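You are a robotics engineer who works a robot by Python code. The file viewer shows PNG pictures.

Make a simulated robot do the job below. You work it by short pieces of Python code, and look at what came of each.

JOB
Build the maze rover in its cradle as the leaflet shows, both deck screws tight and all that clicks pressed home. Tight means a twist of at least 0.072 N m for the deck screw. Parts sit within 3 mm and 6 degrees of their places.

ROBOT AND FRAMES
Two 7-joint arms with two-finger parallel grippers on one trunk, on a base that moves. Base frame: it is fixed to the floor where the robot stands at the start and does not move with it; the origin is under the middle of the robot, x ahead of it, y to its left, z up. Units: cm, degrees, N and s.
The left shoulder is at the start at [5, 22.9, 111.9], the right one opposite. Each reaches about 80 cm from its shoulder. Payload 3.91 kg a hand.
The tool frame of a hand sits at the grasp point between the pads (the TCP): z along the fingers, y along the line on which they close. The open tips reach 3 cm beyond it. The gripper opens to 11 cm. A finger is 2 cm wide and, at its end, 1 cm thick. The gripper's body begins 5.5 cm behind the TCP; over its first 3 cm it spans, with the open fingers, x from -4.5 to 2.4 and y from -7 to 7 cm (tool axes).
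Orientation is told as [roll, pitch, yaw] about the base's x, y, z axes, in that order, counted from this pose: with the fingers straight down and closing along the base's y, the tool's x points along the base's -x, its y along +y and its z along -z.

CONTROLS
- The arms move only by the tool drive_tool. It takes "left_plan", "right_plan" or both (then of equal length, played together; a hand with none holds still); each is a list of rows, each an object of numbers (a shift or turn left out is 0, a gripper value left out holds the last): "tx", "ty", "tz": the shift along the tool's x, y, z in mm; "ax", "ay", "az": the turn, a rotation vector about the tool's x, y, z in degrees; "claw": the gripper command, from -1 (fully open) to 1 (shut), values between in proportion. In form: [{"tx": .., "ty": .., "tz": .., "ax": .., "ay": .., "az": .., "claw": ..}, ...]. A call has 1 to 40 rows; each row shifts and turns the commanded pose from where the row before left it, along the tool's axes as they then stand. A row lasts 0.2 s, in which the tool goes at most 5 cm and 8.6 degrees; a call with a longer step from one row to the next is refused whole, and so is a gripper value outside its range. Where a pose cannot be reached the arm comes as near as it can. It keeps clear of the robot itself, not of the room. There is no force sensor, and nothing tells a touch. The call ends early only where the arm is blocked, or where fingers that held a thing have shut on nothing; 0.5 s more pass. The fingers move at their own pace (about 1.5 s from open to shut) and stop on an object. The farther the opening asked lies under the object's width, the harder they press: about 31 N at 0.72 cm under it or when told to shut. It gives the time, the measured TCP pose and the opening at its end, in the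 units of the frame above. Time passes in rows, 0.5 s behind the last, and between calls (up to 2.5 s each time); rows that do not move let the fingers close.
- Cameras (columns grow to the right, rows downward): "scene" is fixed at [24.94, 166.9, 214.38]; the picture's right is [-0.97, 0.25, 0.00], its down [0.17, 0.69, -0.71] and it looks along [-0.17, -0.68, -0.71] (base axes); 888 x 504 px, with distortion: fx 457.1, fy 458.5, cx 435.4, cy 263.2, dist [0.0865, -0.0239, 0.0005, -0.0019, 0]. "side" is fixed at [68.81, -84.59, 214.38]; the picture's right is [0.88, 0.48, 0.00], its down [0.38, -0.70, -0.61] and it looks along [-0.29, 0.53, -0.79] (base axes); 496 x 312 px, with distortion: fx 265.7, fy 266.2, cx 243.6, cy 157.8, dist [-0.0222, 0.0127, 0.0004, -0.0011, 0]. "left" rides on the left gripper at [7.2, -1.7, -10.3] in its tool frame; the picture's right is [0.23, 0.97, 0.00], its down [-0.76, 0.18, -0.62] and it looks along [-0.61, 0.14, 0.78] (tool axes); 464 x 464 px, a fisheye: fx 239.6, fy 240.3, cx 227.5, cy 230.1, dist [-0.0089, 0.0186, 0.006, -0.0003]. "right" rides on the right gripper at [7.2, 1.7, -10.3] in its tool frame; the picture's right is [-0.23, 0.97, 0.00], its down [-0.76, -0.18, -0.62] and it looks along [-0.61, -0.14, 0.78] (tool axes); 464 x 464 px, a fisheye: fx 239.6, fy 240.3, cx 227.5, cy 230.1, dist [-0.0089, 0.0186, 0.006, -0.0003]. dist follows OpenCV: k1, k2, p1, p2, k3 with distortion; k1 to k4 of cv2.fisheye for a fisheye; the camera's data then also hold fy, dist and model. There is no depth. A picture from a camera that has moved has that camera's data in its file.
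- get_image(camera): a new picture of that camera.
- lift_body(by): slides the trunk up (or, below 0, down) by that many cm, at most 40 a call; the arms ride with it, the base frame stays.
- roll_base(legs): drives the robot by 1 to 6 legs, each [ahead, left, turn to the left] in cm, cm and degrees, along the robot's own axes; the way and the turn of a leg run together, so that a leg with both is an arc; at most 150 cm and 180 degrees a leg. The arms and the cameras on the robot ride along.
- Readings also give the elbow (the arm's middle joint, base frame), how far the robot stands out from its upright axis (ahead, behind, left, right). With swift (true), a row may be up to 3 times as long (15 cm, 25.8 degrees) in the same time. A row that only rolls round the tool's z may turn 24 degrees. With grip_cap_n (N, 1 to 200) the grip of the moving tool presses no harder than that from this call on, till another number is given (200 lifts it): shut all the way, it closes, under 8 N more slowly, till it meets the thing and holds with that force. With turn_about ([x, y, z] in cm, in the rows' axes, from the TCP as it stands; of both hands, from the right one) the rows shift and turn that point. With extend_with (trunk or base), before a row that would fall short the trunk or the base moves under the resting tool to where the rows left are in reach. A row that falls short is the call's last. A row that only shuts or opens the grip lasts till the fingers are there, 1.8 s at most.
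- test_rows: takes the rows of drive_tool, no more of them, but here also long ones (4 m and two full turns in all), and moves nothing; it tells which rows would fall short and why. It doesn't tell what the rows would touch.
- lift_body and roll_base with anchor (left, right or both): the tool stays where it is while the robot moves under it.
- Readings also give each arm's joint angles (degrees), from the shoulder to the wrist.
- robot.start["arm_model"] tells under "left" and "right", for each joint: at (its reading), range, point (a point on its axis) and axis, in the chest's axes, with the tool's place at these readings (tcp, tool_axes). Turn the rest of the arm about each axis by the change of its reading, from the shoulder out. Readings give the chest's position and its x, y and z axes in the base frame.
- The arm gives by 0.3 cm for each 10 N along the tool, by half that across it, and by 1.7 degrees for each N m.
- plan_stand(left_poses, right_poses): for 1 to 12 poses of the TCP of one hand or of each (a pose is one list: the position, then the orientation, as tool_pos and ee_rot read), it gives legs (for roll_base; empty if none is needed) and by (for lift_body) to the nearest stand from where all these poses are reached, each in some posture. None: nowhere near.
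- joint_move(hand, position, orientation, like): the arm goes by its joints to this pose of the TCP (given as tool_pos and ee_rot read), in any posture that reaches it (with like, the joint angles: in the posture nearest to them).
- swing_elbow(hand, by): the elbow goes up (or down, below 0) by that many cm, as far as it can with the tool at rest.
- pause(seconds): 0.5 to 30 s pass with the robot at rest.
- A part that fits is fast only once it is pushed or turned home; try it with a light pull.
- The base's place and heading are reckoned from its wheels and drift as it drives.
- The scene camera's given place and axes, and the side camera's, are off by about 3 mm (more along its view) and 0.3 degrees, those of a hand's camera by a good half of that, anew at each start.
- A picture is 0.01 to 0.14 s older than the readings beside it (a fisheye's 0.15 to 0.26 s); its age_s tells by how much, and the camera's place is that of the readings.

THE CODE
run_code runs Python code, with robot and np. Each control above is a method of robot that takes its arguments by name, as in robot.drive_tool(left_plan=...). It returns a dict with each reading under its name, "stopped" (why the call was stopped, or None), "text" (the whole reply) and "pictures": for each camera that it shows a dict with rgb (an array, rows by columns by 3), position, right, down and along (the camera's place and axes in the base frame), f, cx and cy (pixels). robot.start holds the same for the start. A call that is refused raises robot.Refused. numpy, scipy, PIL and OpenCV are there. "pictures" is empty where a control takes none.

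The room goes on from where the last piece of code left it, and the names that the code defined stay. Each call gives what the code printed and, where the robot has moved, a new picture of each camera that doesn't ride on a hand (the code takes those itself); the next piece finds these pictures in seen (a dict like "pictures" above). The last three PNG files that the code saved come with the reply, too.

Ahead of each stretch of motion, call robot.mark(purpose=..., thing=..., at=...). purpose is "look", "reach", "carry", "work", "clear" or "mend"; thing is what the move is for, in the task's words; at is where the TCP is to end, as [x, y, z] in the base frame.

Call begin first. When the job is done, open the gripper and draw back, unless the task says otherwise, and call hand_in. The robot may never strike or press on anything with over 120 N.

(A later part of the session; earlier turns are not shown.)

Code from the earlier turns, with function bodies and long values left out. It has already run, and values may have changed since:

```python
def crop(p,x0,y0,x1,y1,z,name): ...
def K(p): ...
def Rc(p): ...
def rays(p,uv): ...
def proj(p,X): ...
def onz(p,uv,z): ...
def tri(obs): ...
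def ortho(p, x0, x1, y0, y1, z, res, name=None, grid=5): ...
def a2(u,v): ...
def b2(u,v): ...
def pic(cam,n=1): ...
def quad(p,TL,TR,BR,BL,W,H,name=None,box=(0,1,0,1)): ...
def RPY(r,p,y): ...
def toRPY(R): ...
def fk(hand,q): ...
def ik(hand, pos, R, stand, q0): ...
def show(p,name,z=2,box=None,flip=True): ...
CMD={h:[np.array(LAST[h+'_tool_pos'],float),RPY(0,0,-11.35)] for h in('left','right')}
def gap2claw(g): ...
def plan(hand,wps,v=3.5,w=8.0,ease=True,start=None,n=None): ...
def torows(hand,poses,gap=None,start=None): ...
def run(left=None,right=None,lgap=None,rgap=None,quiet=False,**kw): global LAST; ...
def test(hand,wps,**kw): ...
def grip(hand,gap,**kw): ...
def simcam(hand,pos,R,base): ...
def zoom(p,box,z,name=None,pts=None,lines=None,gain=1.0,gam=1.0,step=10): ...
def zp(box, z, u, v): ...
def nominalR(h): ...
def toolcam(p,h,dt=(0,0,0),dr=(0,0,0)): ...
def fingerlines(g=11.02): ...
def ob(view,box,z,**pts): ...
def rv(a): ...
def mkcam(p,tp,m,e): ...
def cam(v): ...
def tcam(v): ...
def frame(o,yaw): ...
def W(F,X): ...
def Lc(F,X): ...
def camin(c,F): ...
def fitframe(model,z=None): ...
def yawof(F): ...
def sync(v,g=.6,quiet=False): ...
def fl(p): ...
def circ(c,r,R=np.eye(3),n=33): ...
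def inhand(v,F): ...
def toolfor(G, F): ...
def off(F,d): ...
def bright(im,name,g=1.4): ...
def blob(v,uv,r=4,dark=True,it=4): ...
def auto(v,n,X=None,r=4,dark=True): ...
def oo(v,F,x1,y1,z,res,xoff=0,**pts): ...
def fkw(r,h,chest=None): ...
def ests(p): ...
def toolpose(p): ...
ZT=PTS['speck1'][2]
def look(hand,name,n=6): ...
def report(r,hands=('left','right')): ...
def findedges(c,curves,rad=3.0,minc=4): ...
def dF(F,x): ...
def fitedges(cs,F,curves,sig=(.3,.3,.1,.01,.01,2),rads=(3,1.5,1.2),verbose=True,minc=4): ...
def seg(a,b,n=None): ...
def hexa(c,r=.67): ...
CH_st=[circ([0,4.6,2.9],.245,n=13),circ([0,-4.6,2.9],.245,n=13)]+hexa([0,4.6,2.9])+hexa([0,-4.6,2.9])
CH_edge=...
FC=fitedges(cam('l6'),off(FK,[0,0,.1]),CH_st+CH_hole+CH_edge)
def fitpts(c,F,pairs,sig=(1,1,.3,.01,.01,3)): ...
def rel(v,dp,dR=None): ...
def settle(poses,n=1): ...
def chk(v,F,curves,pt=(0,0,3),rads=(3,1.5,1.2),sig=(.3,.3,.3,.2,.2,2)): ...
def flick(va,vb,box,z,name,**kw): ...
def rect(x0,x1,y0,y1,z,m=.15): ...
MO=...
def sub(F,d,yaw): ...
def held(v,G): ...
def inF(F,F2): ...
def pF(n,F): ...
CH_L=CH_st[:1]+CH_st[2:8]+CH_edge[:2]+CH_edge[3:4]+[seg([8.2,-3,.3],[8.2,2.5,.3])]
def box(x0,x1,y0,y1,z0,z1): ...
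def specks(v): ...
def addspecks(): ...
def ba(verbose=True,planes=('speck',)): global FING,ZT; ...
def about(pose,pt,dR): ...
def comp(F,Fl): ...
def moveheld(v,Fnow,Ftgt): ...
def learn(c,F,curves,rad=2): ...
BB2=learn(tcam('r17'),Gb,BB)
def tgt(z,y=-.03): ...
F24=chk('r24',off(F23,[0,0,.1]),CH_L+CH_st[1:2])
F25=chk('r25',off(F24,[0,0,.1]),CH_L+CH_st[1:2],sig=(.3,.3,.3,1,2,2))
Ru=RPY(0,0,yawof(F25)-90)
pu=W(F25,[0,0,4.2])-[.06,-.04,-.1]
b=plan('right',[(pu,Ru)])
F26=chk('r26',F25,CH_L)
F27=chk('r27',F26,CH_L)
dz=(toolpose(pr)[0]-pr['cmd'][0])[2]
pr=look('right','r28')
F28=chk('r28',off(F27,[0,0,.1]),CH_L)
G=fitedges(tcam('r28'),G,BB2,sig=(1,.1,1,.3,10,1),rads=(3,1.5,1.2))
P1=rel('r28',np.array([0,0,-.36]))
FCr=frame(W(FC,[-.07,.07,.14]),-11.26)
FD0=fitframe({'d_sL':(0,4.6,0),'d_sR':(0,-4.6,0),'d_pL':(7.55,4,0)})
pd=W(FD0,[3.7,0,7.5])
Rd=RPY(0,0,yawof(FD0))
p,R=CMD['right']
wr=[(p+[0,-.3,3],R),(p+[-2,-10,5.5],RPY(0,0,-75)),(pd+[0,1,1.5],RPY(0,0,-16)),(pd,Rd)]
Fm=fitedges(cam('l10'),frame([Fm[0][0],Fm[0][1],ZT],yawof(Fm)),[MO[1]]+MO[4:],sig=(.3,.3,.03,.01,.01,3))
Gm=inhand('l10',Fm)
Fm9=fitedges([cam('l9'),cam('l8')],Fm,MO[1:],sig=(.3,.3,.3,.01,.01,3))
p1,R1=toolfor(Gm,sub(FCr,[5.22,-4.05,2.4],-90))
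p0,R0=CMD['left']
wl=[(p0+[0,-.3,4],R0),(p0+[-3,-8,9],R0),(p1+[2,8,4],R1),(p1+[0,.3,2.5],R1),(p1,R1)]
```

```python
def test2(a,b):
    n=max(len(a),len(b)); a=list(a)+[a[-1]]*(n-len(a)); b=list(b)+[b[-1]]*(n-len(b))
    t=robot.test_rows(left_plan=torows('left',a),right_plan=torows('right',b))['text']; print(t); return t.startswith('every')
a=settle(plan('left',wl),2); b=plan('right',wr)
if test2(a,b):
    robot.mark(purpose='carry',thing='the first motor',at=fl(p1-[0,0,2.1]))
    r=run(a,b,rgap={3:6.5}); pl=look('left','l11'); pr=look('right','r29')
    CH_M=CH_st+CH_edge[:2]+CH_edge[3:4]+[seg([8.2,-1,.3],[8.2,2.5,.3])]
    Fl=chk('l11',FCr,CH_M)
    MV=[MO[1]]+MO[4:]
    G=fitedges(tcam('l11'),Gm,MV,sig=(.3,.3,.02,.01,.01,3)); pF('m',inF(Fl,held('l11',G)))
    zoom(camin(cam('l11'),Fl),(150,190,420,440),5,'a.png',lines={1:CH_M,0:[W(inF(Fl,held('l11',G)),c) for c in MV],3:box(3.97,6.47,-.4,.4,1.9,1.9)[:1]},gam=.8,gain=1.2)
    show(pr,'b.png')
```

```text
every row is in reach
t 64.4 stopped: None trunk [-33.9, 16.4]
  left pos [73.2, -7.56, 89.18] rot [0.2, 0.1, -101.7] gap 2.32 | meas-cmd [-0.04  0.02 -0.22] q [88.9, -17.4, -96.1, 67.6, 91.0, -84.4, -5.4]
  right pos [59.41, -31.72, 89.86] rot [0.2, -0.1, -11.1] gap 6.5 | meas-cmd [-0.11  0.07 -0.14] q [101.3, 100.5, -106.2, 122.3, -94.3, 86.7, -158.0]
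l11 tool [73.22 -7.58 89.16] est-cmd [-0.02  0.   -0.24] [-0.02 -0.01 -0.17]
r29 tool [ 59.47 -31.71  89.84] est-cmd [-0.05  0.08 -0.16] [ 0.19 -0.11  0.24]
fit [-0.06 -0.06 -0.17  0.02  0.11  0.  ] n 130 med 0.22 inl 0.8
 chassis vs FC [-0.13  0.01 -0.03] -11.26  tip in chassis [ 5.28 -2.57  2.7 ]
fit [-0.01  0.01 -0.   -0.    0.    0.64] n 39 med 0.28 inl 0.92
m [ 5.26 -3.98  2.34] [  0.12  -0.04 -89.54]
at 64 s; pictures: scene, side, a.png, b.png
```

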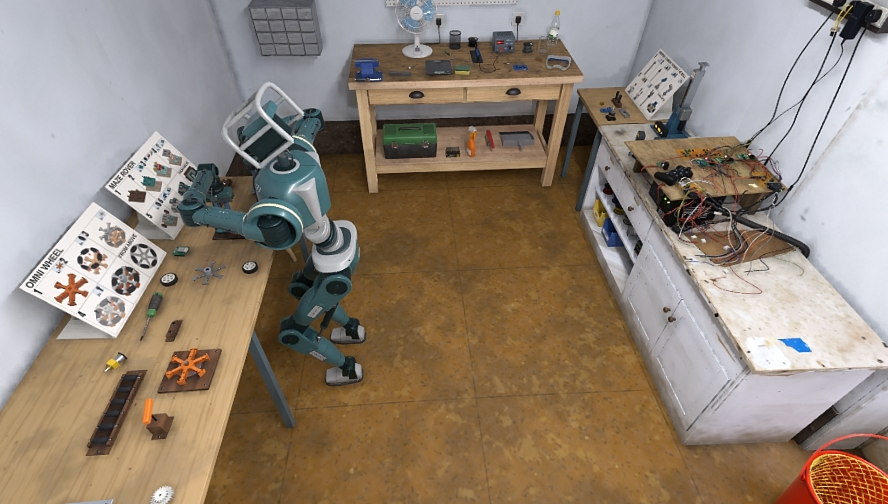

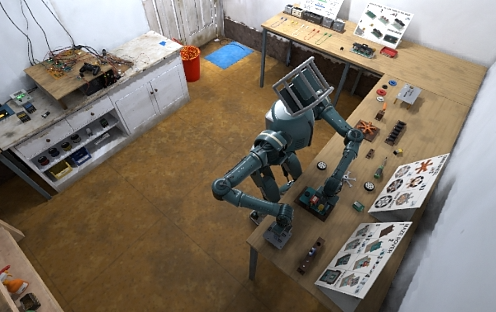

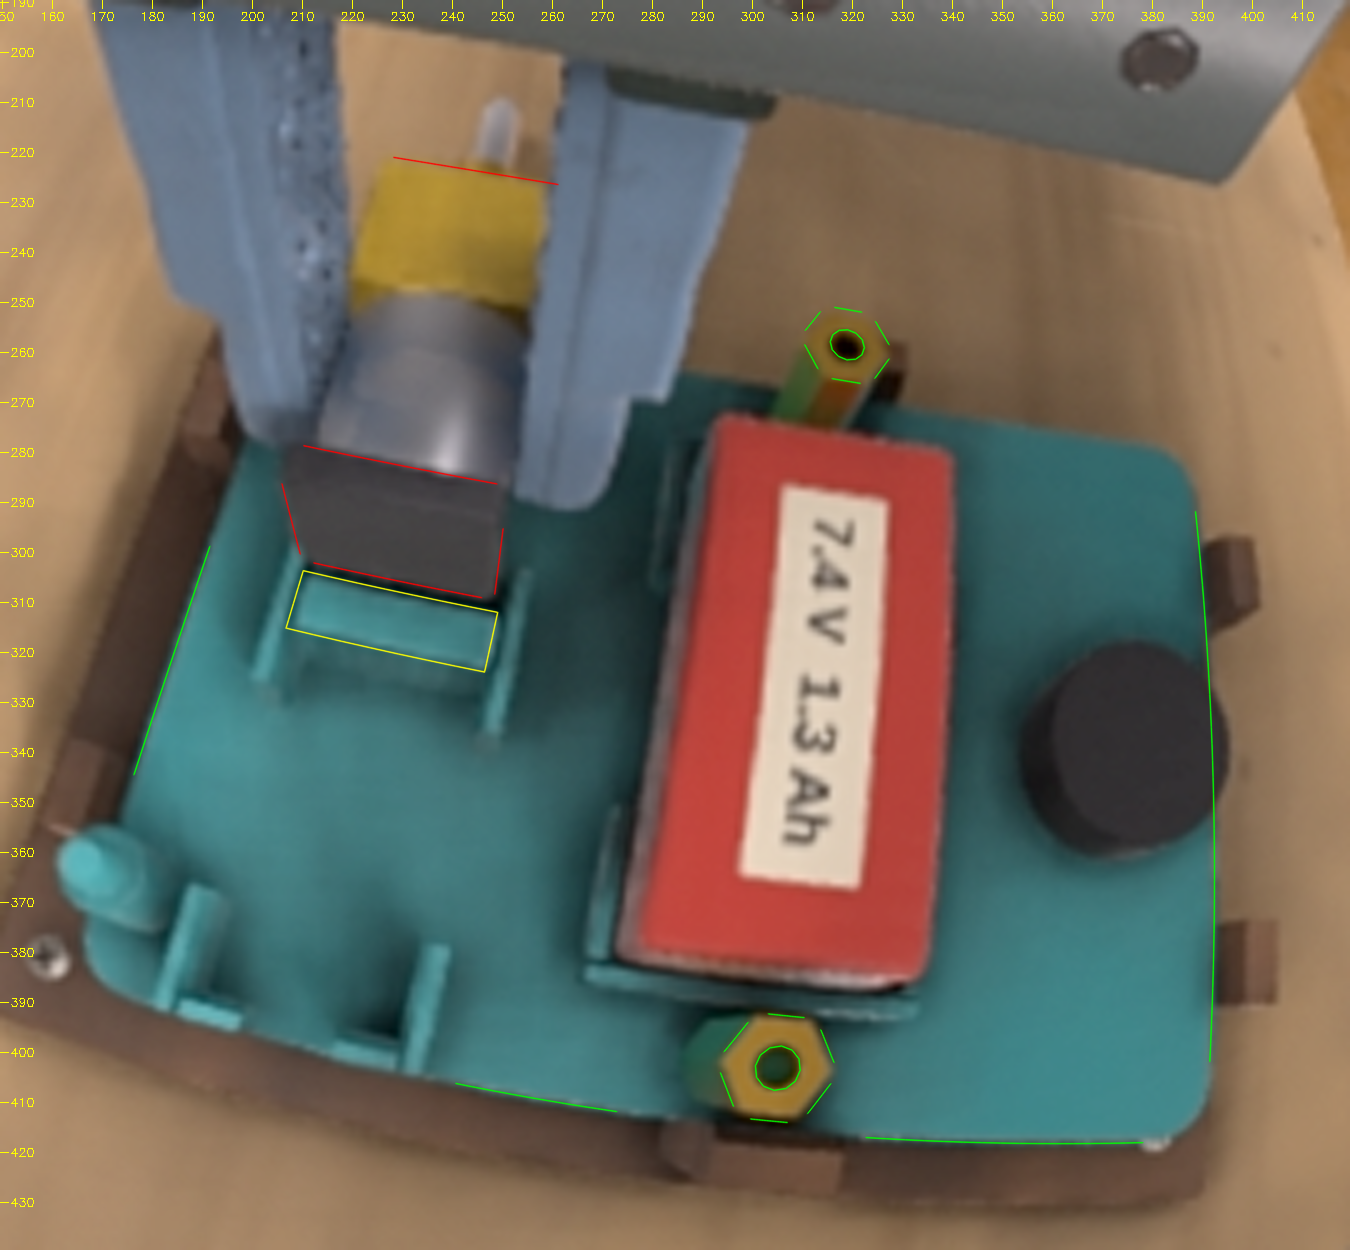

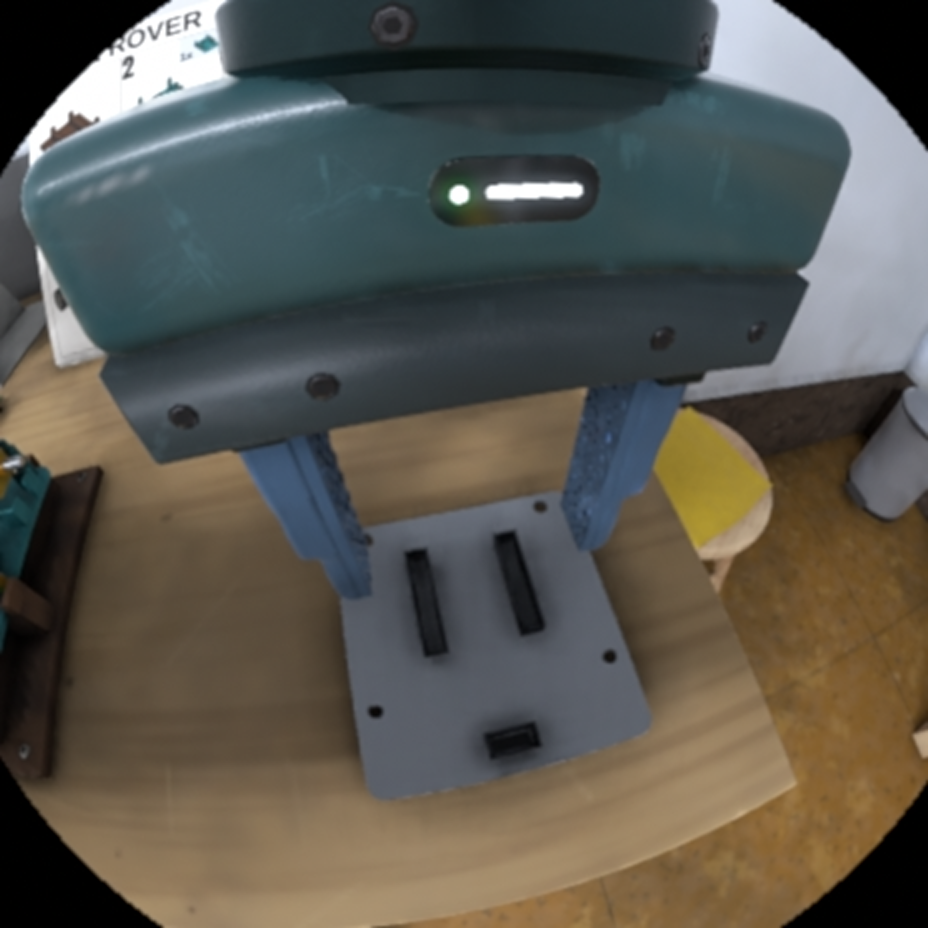

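```python
a=ortho(camin(cam('l11'),Fl),3,7.5,-1.5,6,1.72,170,grid=.5); bright(a,'a.png',1.4)
ims=[ortho(camin(cam(v),Fm9),-4.5,4,-2.5,2,2.4,110,grid=.5) for v in('l8','l1','l2')]
bright(np.hstack(ims),'b.png',1.1); print([camin(cam(v),Fm9)['position'].round(2) for v in('l8','l1','l2')],camin(cam('l11'),Fl)['position'])
```

```text
[array([-9.58, -1.41, 17.15]), array([ -7.31, -10.2 ,  26.33]), array([ -7.71, -10.82,  16.78])] [ 3.58871711  4.66324019 16.10883027]
at 64 s; pictures: a.png, b.png
```

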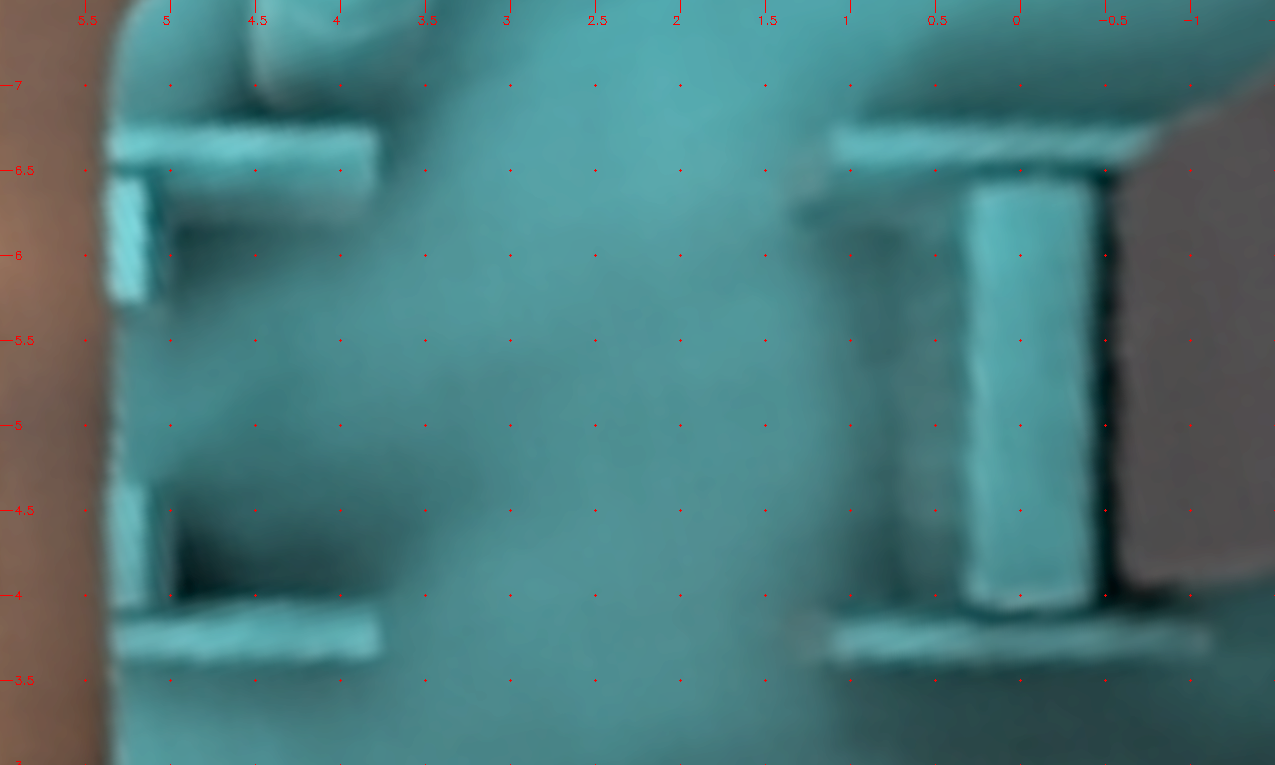

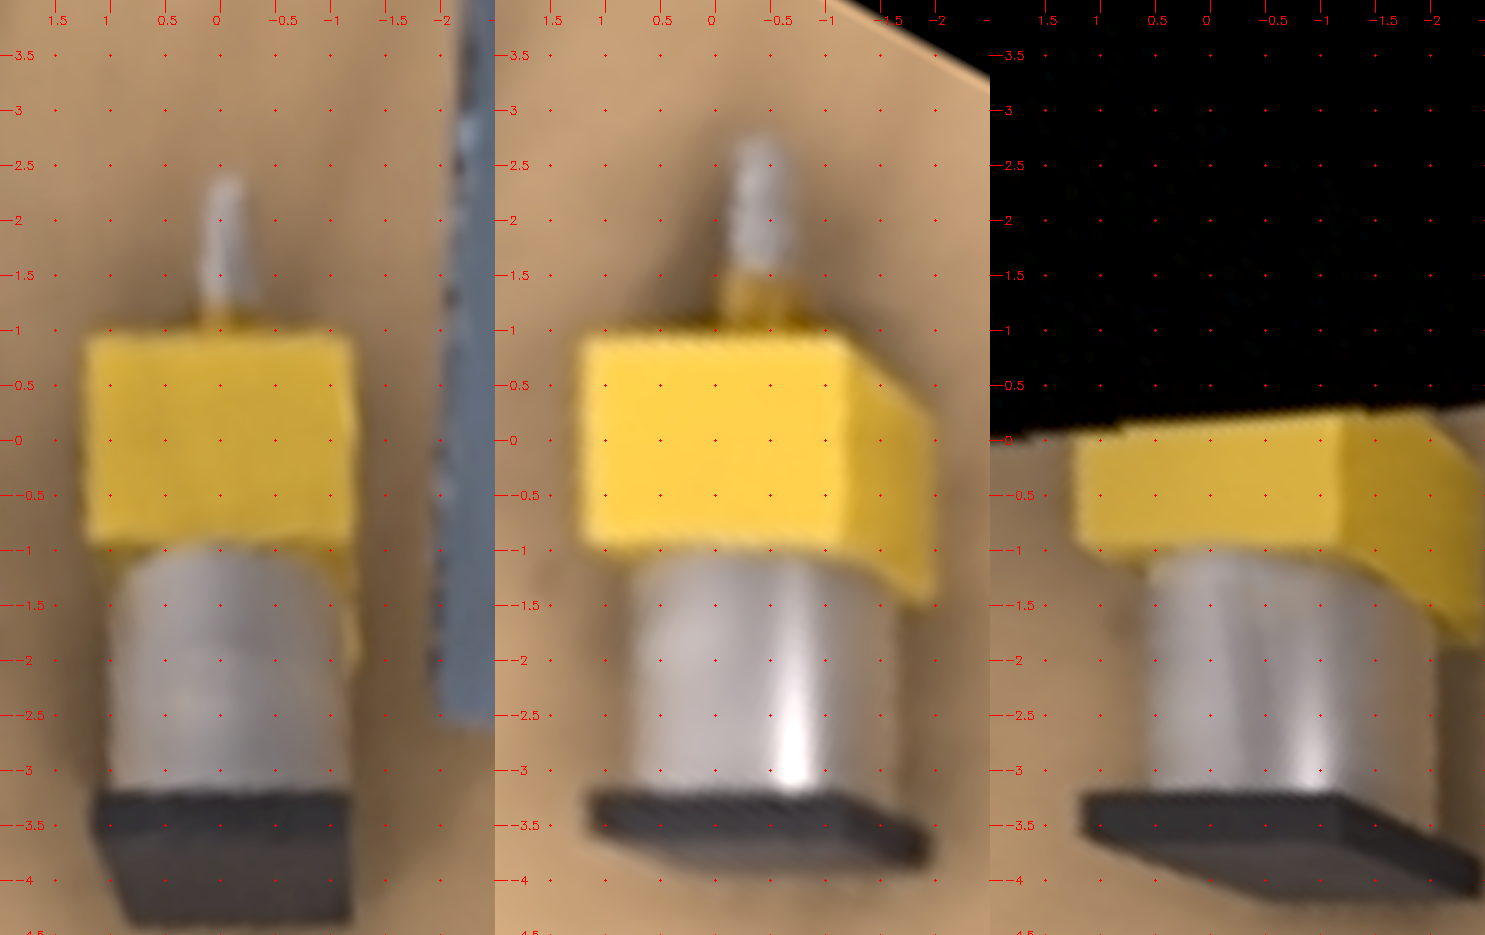

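```python
d=Fl[1]@[-.05,-.08,0]
r=run(settle([rel('l11',d+[0,0,-z]) for z in(.25,.7,1.15,1.6,1.95)],2)); pl=look('left','l12')
Fl2=chk('l12',Fl,CH_M)
MV2=learn(tcam('l11'),G,MV+[seg([-.95,-.9,2.4],[-.95,1.1,2.4])]); Gm=G
G=fitedges(tcam('l12'),Gm,MV2,sig=(.3,.1,.3,.3,10,3)); pF('slip',inF(Gm,G)); pF('m',inF(Fl2,held('l12',G)))
flick('l11','l12',(170,195,300,360),6,'a.png')
```

```text
t 66.1 stopped: None trunk [-33.9, 16.4]
  left pos [73.05, -7.66, 87.88] rot [0.5, 0.5, -101.5] gap 2.32 | meas-cmd [-0.12 -0.01  0.43] q [87.3, -17.8, -97.1, 67.0, 89.7, -83.5, -5.2]
l12 tool [73.13 -7.61 87.84] est-cmd [-0.04  0.04  0.39] [ 0.16 -0.29  0.06]
fit [ 0.01  0.01  0.07  0.07  0.1  -0.01] n 126 med 0.22 inl 0.81
 chassis vs FC [-0.11  0.02  0.05] -11.27  tip in chassis [ 5.2  -2.61  1.32]
fit [-0.09 -0.03  0.16  0.01 -1.61  1.32] n 38 med 0.25 inl 0.82
slip [-0.09 -0.03  0.16] [-0.01 -1.61  1.32]
m [ 5.16 -3.93  1.11] [  0.46  -1.51 -87.98]
at 66 s; pictures: scene, side, a.png
```

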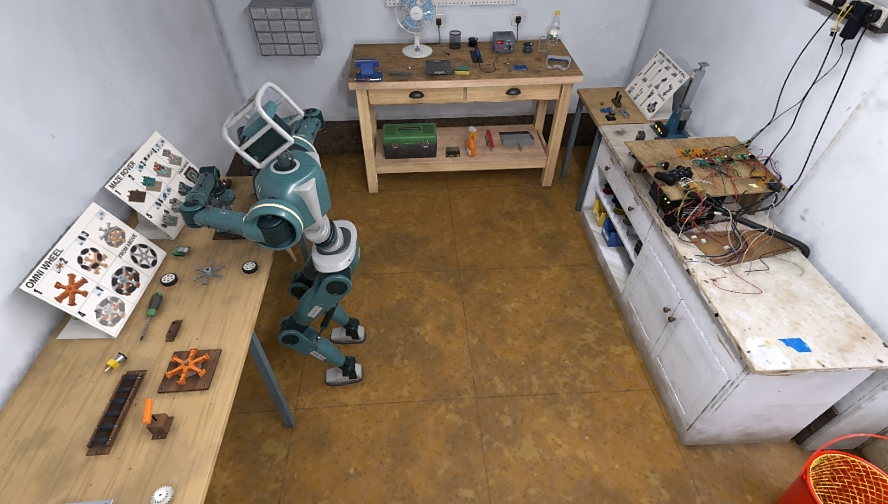

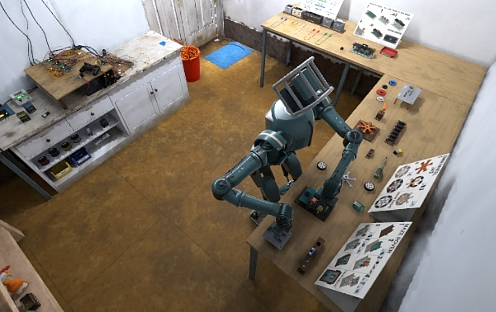

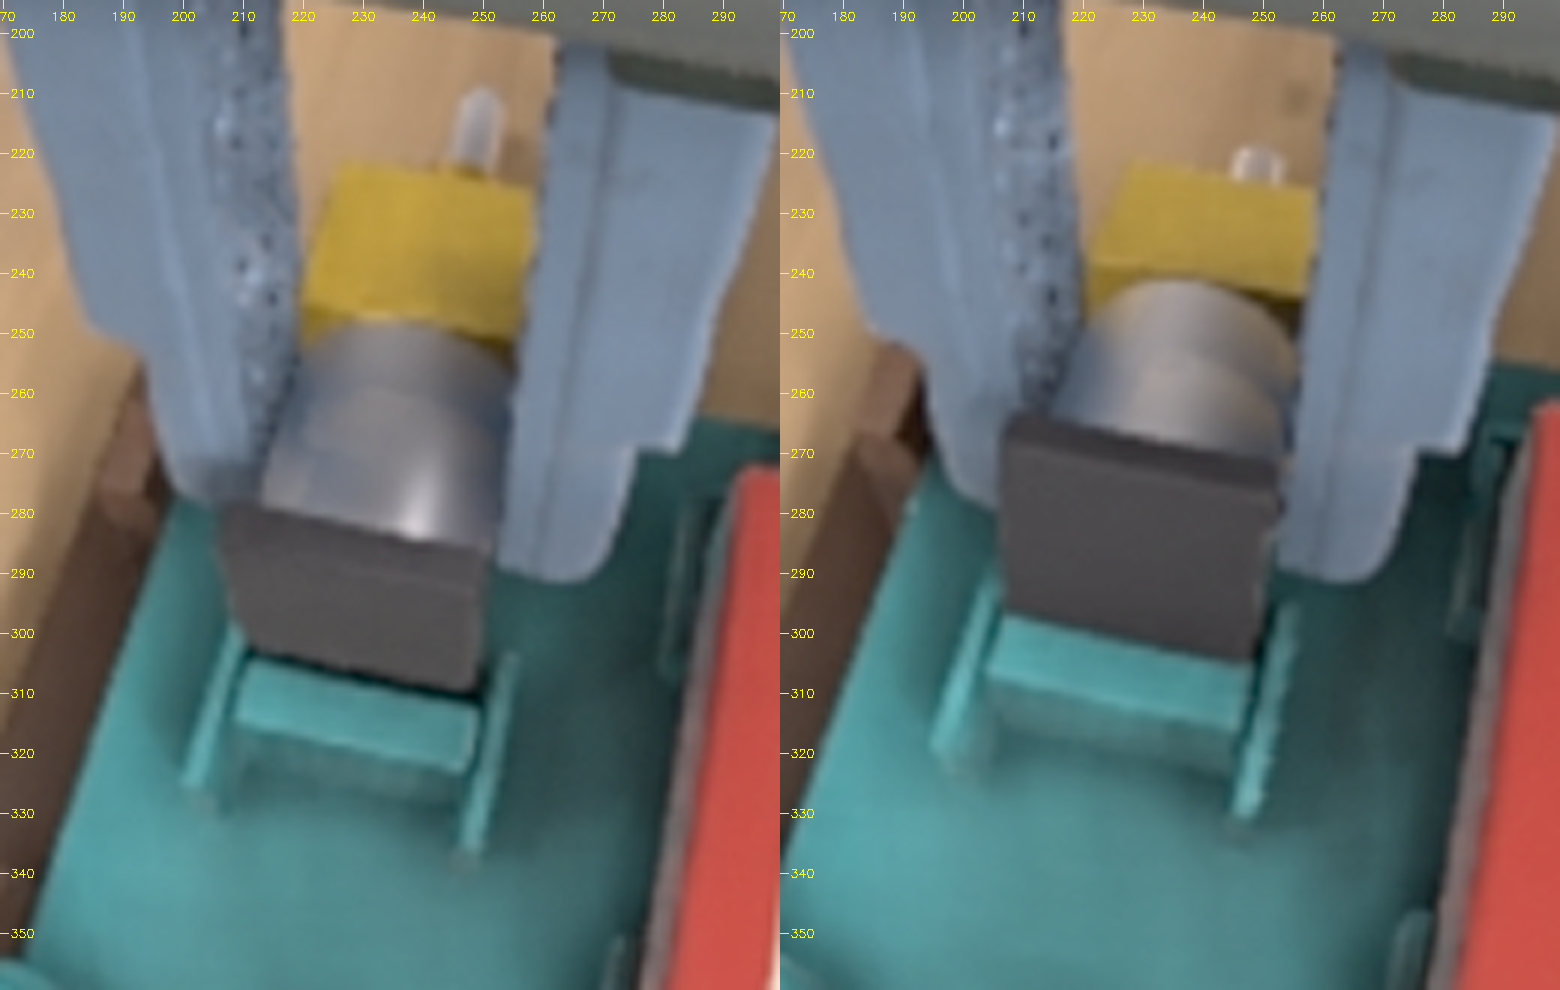

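```python
bx=((170,195),6); cl=camin(cam('l12'),Fl2)
F0=inF(Fl2,held('l12',Gm)); F0=(F0[0],F0[1]@rv([0,15,0]))
Fq=fitpts(cl,F0,[((.93,1.2,2.4),zp(*bx,1130-780,161)),((-.95,1.2,2.4),zp(*bx,1088-780,263)),((-3.2,1.2,2.4),zp(*bx,1004-780,411)),((-3.2,-1.2,2.4),zp(*bx,1283-780,463)),((-3.6,1.2,0),zp(*bx,1003-780,614)),((-3.6,-1.2,0),zp(*bx,1256-780,665)),((3.3,0,1.3),zp(*bx,1260-780,158))],sig=(.5,.1,.5,1,10,2))
pF('m',Fq); print(W(Fq,[[-3.6,0,0],[.93,0,0],[.93,0,1.2]]).round(2)); pos,R=cam('l12')['tool']
print('tips in motor',Lc(Fq,Lc(Fl2,[pos+R@[x,0,2.95] for x in(-.95,.95)])).round(2))
zoom(cl,(190,205,280,335),9,'a.png',lines={0:[W(Fq,c) for c in box(-3.6,-3.2,-1.2,1.2,0,2.4)+box(-.95,.93,-1.2,1.2,2.4,2.4)[:1]],3:box(3.95,6.45,-.4,.4,1.95,1.95)[:1]},gam=.8,gain=1.2);
```

```text
fitpts [-0.21 -0.01 -0.23 -0.48  1.74 -0.76] res [ 0.3 -0.4  1.1  0.3 -1.4  0.4  0.1  0.3 -0.6 -0.5  1.1 -0.6 -0.6  0.5]
m [ 5.18 -3.76  0.79] [ -0.21  16.86 -89.95]
[[ 5.18 -0.32  1.83]
 [ 5.18 -4.65  0.52]
 [ 5.19 -5.    1.67]]
tips in motor [[-0.36  0.01  0.49]
 [-2.18  0.02 -0.05]]
at 66 s; pictures: a.png
```

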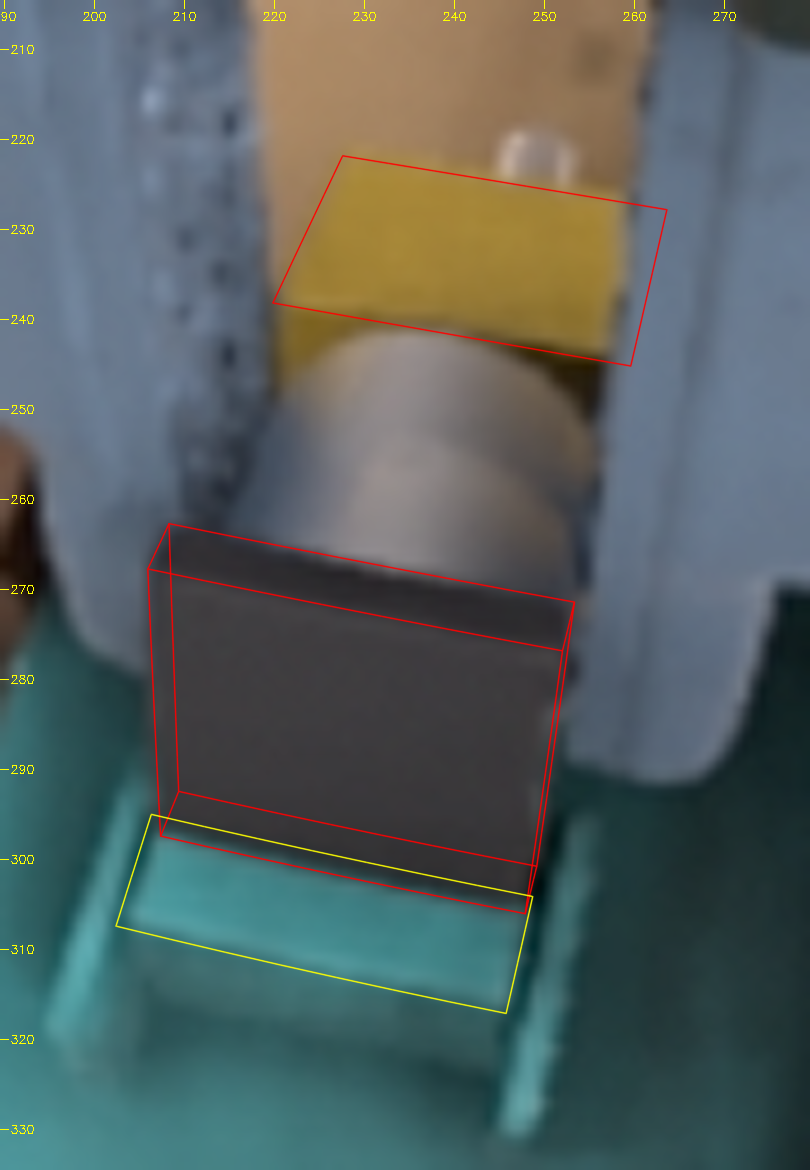

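```python
Fq=(Fq[0]+[0,.025,.07],Fq[1]); Gm2=inhand('l12',comp(Fl2,Fq))
BL_=(np.array([-.02,0,-.22]),np.array([-.02,-.01,-.1]))
def unb(pose,B): return (pose[0]-B[0],rv(-B[1])@pose[1])
def mpose(Ey,Ez,th,x=5.2):
    R=rv([0,0,-90])@rv([0,th,0]); o=np.array([x,Ey,Ez])-R@[-3.6,0,0]; return unb(toolfor(Gm2,comp(Fl2,(o,R))),BL_)
ps=[mpose(-.36,2.08,17),mpose(-.5,2.1,10),mpose(-.53,1.95,4),mpose(-.52,1.55,.5)]
test('left',ps)
robot.mark(purpose='mend',thing='the first motor',at=fl(ps[-1][0]))
r=run(settle(ps,2)); pl=look('left','l13')
Fl3=chk('l13',Fl2,CH_M); pF('m',inF(Fl3,held('l13',Gm2)))
flick('l12','l13',(170,195,300,360),6,'a.png')
```

```text
every row is in reach
t 67.3 stopped: None trunk [-33.9, 16.4]
  left pos [73.3, -7.14, 88.37] rot [0.8, -15.7, -101.5] gap 2.32 | meas-cmd [ 0.03 -0.07  0.1 ] q [85.1, -5.8, -94.4, 82.2, 85.4, -69.7, -1.7]
l13 tool [73.32 -7.09 88.36] est-cmd [ 0.05 -0.02  0.09] [ 0.19 -0.09 -0.05]
fit [ 0.1  -0.1   0.05  0.14  0.07 -0.82] n 116 med 0.17 inl 0.88
 chassis vs FC [-0.01 -0.08  0.09] -12.09  tip in chassis [ 5.23 -2.72  1.91]
m [ 5.23 -3.93  1.79] [  0.1    0.58 -89.13]
at 67 s; pictures: scene, side, a.png
```

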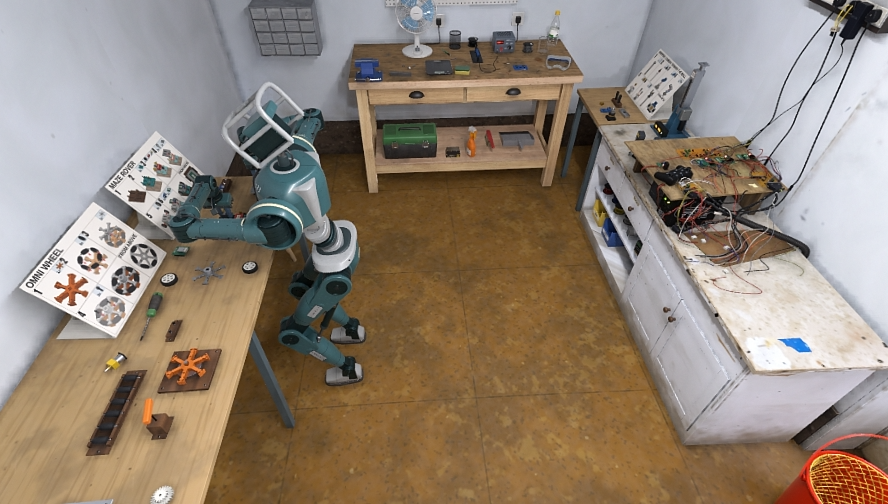

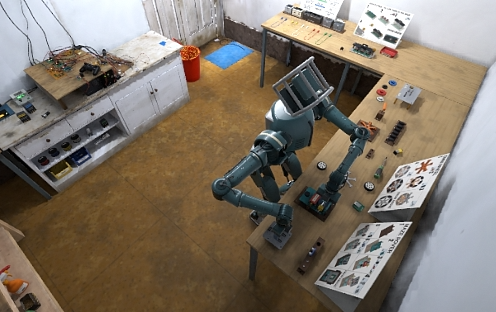

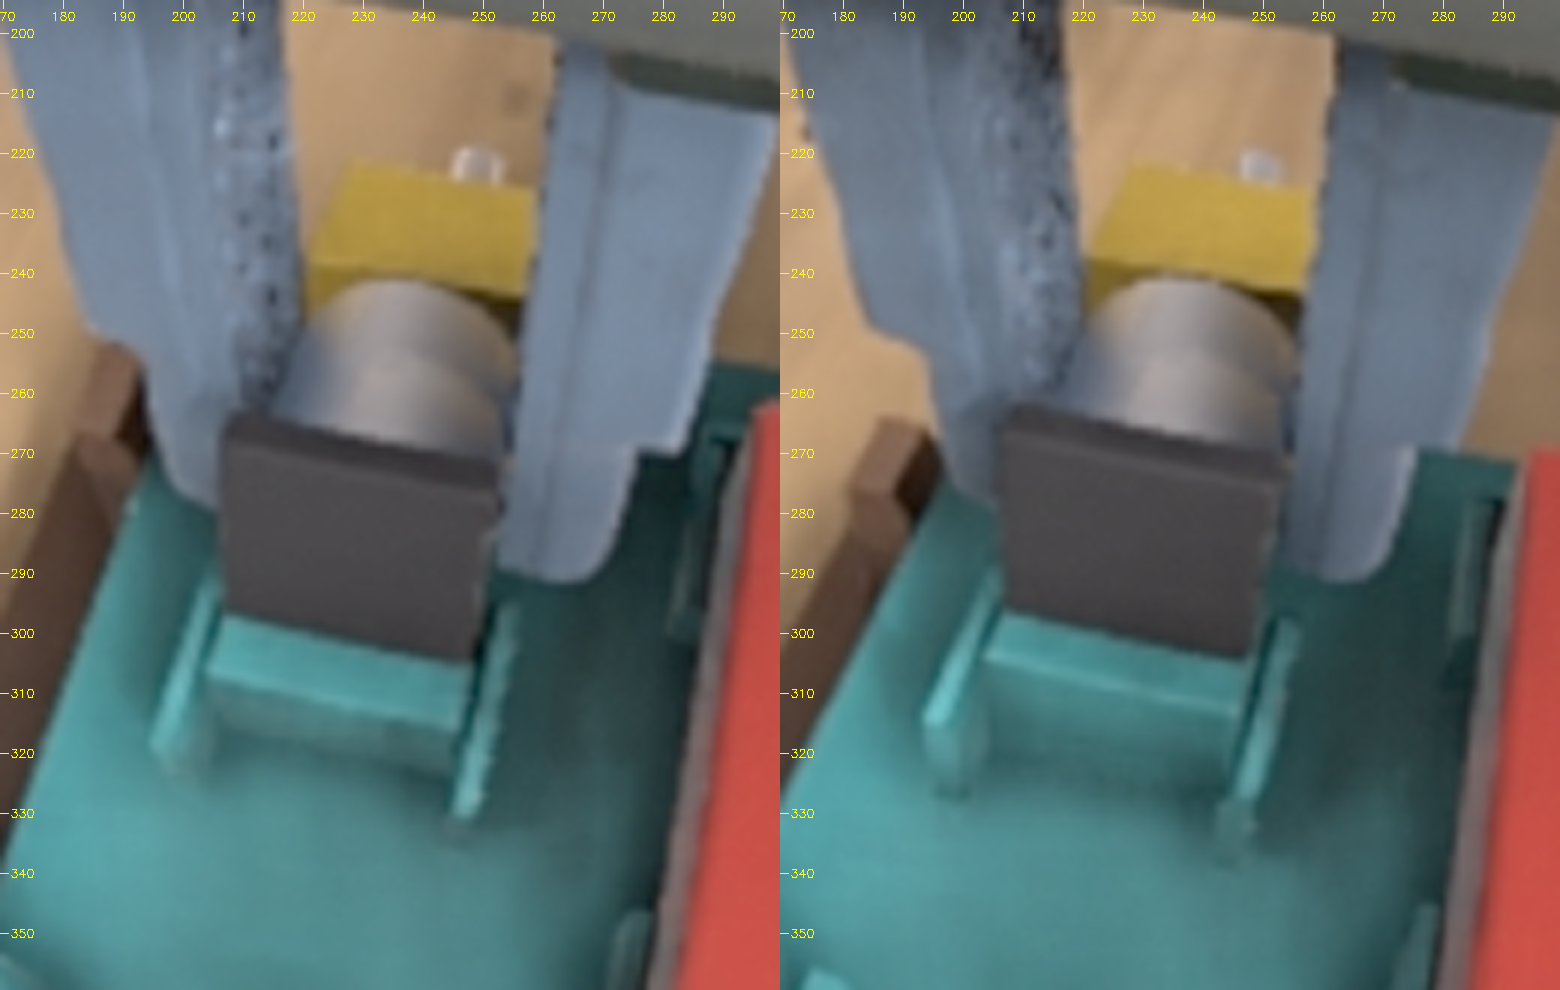

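```python
Fl2=Fl3
ps=[mpose(-.35,2.15,.5,5.23),mpose(-.5,2.2,0),mpose(-.5,2.0,0),mpose(-.5,1.5,0)]
r=run(settle(ps,2)); pl=look('left','l14')
Fl3=chk('l14',Fl2,CH_M); pF('m',inF(Fl3,held('l14',Gm2)))
flick('l13','l14',(170,195,300,360),6,'a.png')
```

```text
t 68.7 stopped: None trunk [-33.9, 16.4]
  left pos [73.29, -7.03, 88.25] rot [0.7, -16.1, -102.2] gap 2.32 | meas-cmd [-0.03  0.19 -0.02] q [84.7, -5.7, -94.1, 82.0, 85.3, -69.6, -2.7]
l14 tool [73.32 -7.1  88.29] est-cmd [0.   0.12 0.02] [ 0.16 -0.14  0.08]
fit [ 0.01  0.02 -0.09  0.08  0.03 -0.18] n 118 med 0.18 inl 0.86
 chassis vs FC [-0.   -0.06  0.01] -12.27  tip in chassis [ 5.22 -2.76  1.94]
m [ 5.21 -3.97  1.82] [  0.12   0.13 -89.64]
at 69 s; pictures: scene, side, a.png
```

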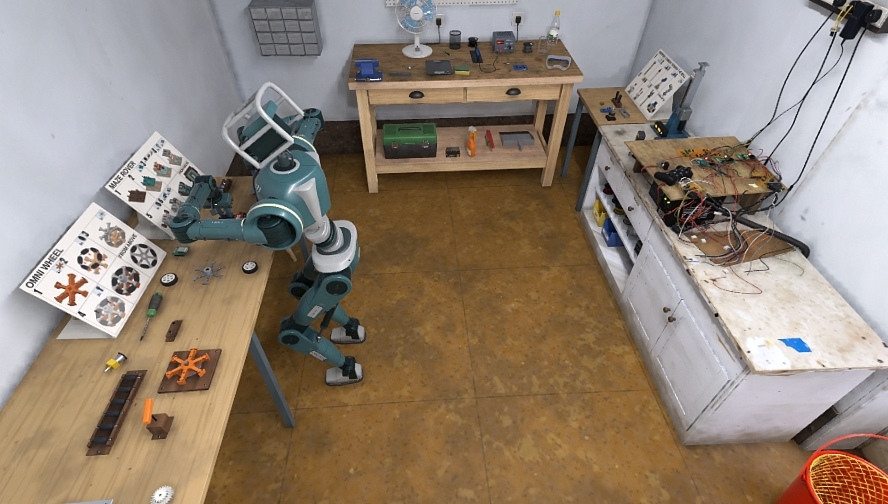

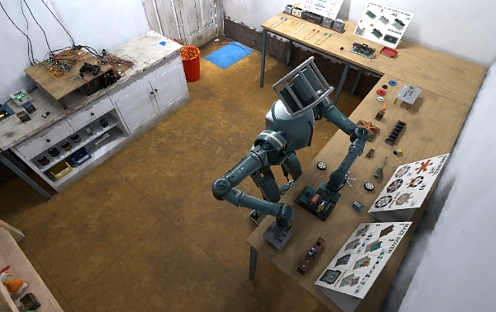

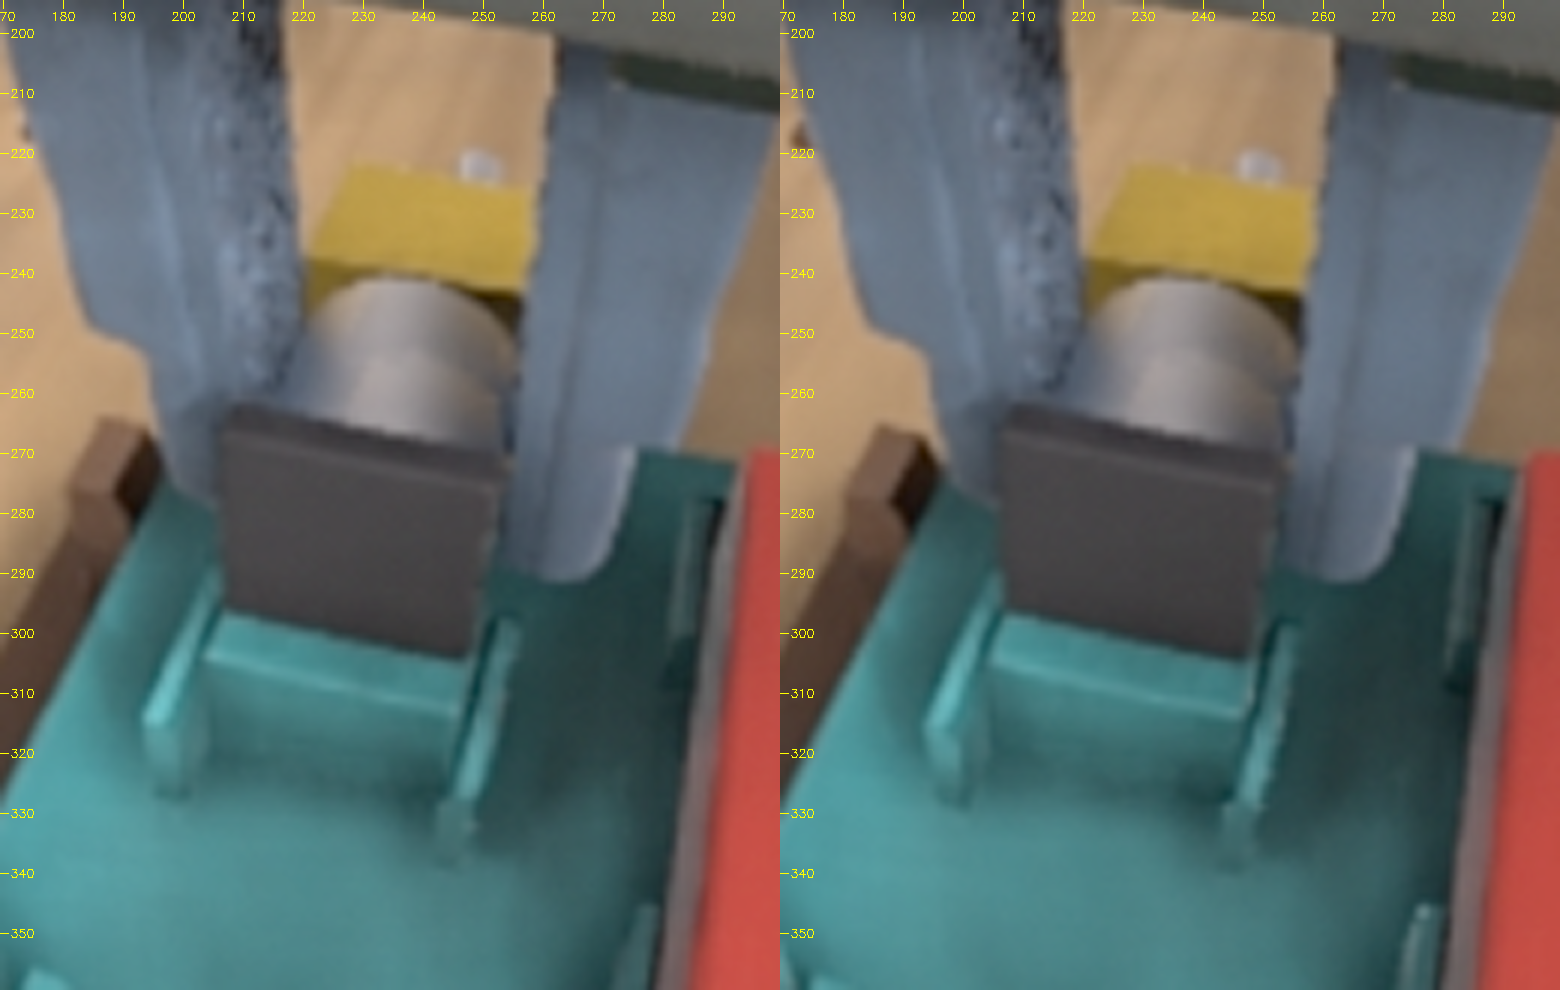

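```python
d=Fl3[1]@[0,-.1,0]
r=run(settle([rel('l14',np.array([0,0,.6])),rel('l14',d+[0,0,.65])],2)); pl=look('left','l15')
Fl4=chk('l15',Fl3,CH_M); Fq=inF(Fl4,held('l15',Gm2)); pF('m',Fq); print(W(Fq,[[-3.6,0,0],[.93,0,0]]).round(2))
flick('l14','l15',(170,195,300,360),6,'a.png')
```

```text
t 69.6 stopped: None trunk [-33.9, 16.4]
  left pos [73.32, -7.14, 88.57] rot [0.4, -15.9, -102.1] gap 2.31 | meas-cmd [ 0.03  0.18 -0.35] q [84.9, -6.0, -93.7, 81.5, 85.9, -70.3, -2.9]
l15 tool [73.36 -7.18 88.58] est-cmd [ 0.06  0.14 -0.34] [0.5  0.15 0.08]
fit [ 0.07 -0.02  0.13  0.03 -0.29  0.06] n 115 med 0.25 inl 0.82
 chassis vs FC [ 0.07 -0.08  0.13] -12.21  tip in chassis [ 5.2  -2.79  2.08]
m [ 5.18 -4.    1.96] [ -0.53   0.37 -89.7 ]
[[ 5.17 -0.4   1.98]
 [ 5.19 -4.93  1.95]]
at 70 s; pictures: scene, side, a.png
```

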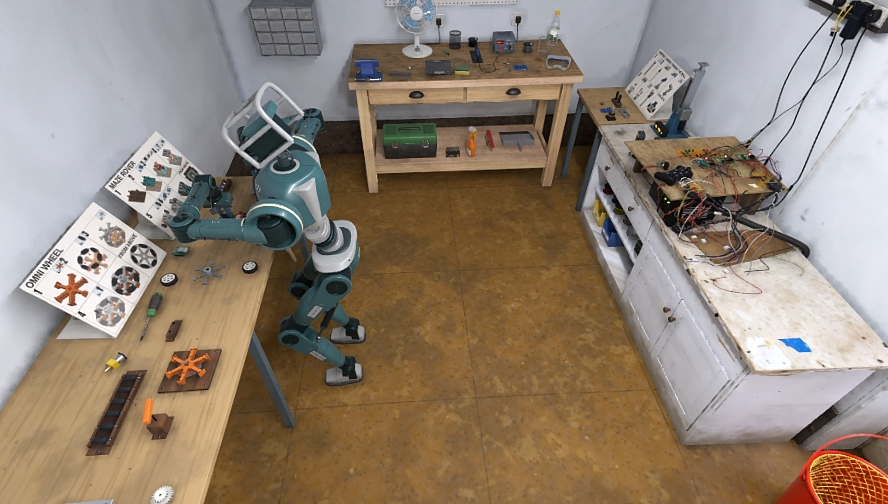

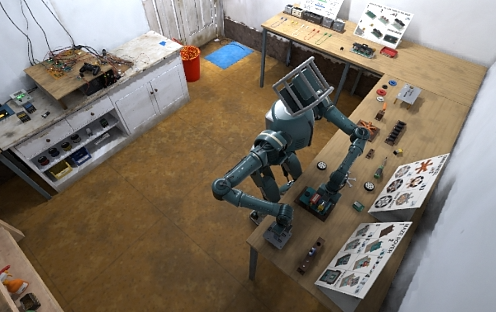

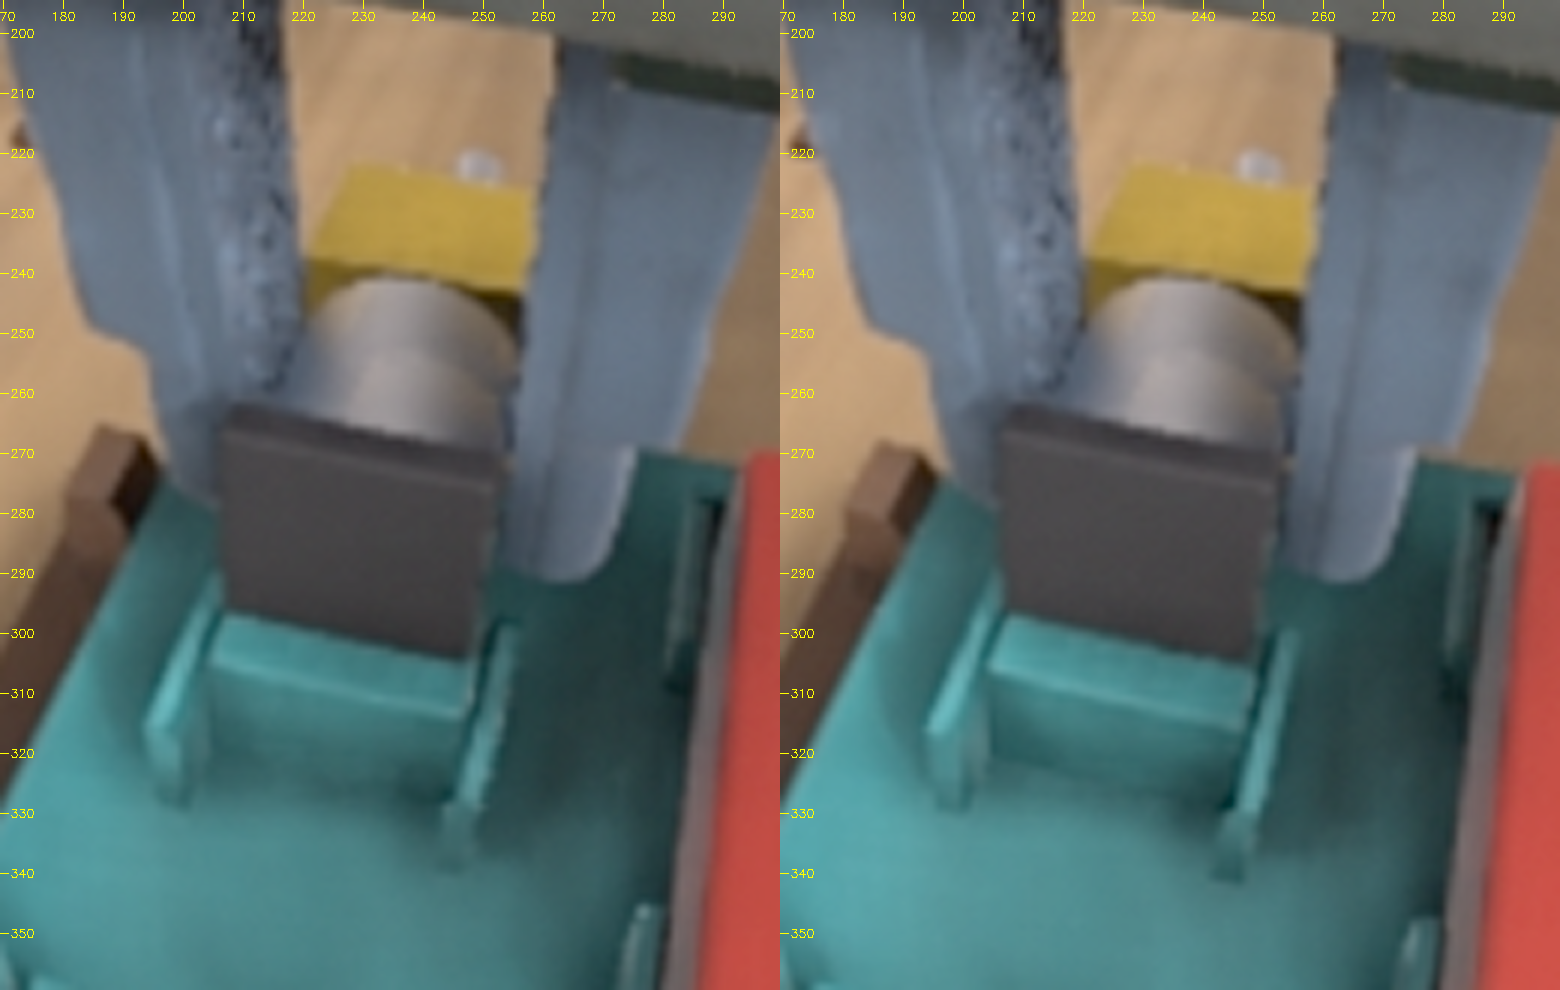

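```python
Fc=frame(Fl3[0]+[0,0,.04],yawof(Fl3))
def mp(G,F,x,y,z,B=BL_,yaw=-90): return unb(toolfor(G,sub(F,[x,y,z],yaw)),B)
wl=[mp(Gm2,Fc,5.15,-3.75,2.6),mp(Gm2,Fc,4.2,-3.2,3.7),mp(Gm2,Fc,.5,-1.7,3.6),mp(Gm2,Fc,0,-1.5,2.62)]
robot.mark(purpose='mend',thing='the first motor',at=fl(wl[-1][0]))
r=run(settle(plan('left',wl,v=2),1))
r=grip('left',3.3)
pg=W(Fc,[0,-1.5+1.77,2.5+.45+3]); Rg=RPY(0,0,yawof(Fc)-90)
r=run(settle(plan('left',[unb((pg,Rg),BL_)]),2)); pl=look('left','l16')
CH_N=CH_st[:1]+CH_st[2:8]+CH_edge[:2]+CH_edge[3:4]+[seg([8.2,-3,.3],[8.2,2.5,.3])]
Fl5=chk('l16',Fc,CH_N)
cl=camin(cam('l16'),Fl5); Fq=fitedges(cl,frame([0,-1.5,2.5],-90),MO[1:],sig=(.3,.3,.03,.01,.01,3),rads=(4,2,1.2)); pF('m',Fq)
pos,R=cam('l16')['tool']; print('tip in motor',Lc(Fq,Lc(Fl5,pos+R@[0,0,3])))
zoom(cl,(130,190,370,400),5,'a.png',lines={0:[W(Fq,c) for c in MO],1:CH_N},gam=.8,gain=1.2);
```

```text
t 71.2 stopped: None trunk [-33.9, 16.4]
  left pos [68.74, -3.53, 89.31] rot [1.0, -16.3, -102.7] gap 2.3 | meas-cmd [-0.03  0.02 -0.06] q [86.7, -0.4, -94.9, 98.0, 82.9, -69.5, 8.2]
t 71.8 stopped: None trunk [-33.9, 16.4]
  left pos [68.74, -3.53, 89.31] rot [1.0, -16.3, -102.7] gap 3.3 | meas-cmd [-0.03  0.02 -0.06] q [86.7, -0.4, -94.9, 98.0, 82.9, -69.6, 8.2]
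t 73.1 stopped: None trunk [-33.9, 16.4]
  left pos [68.72, -3.8, 89.67] rot [0.2, 0.2, -102.3] gap 3.3 | meas-cmd [-0.01  0.05 -0.05] q [90.6, -11.3, -96.4, 85.8, 90.7, -83.8, 6.1]
l16 tool [68.73 -3.73 89.65] est-cmd [-0.01  0.12 -0.07] [ 0.11 -0.34 -0.17]
fit [ 0.03  0.03  0.07  0.02 -0.01  0.25] n 110 med 0.13 inl 0.9
 chassis vs FC [ 0.03 -0.02  0.12] -12.02  tip in chassis [-0.03  0.36  3.03]
fit [-0.2   0.12  0.01  0.    0.   -0.68] n 30 med 0.3 inl 0.93
m [ 0.12 -1.3   2.51] [  0.     0.   -90.68]
tip in motor [-1.6591473  -0.17023263  0.52369826]
at 73 s; pictures: scene, side, a.png
```

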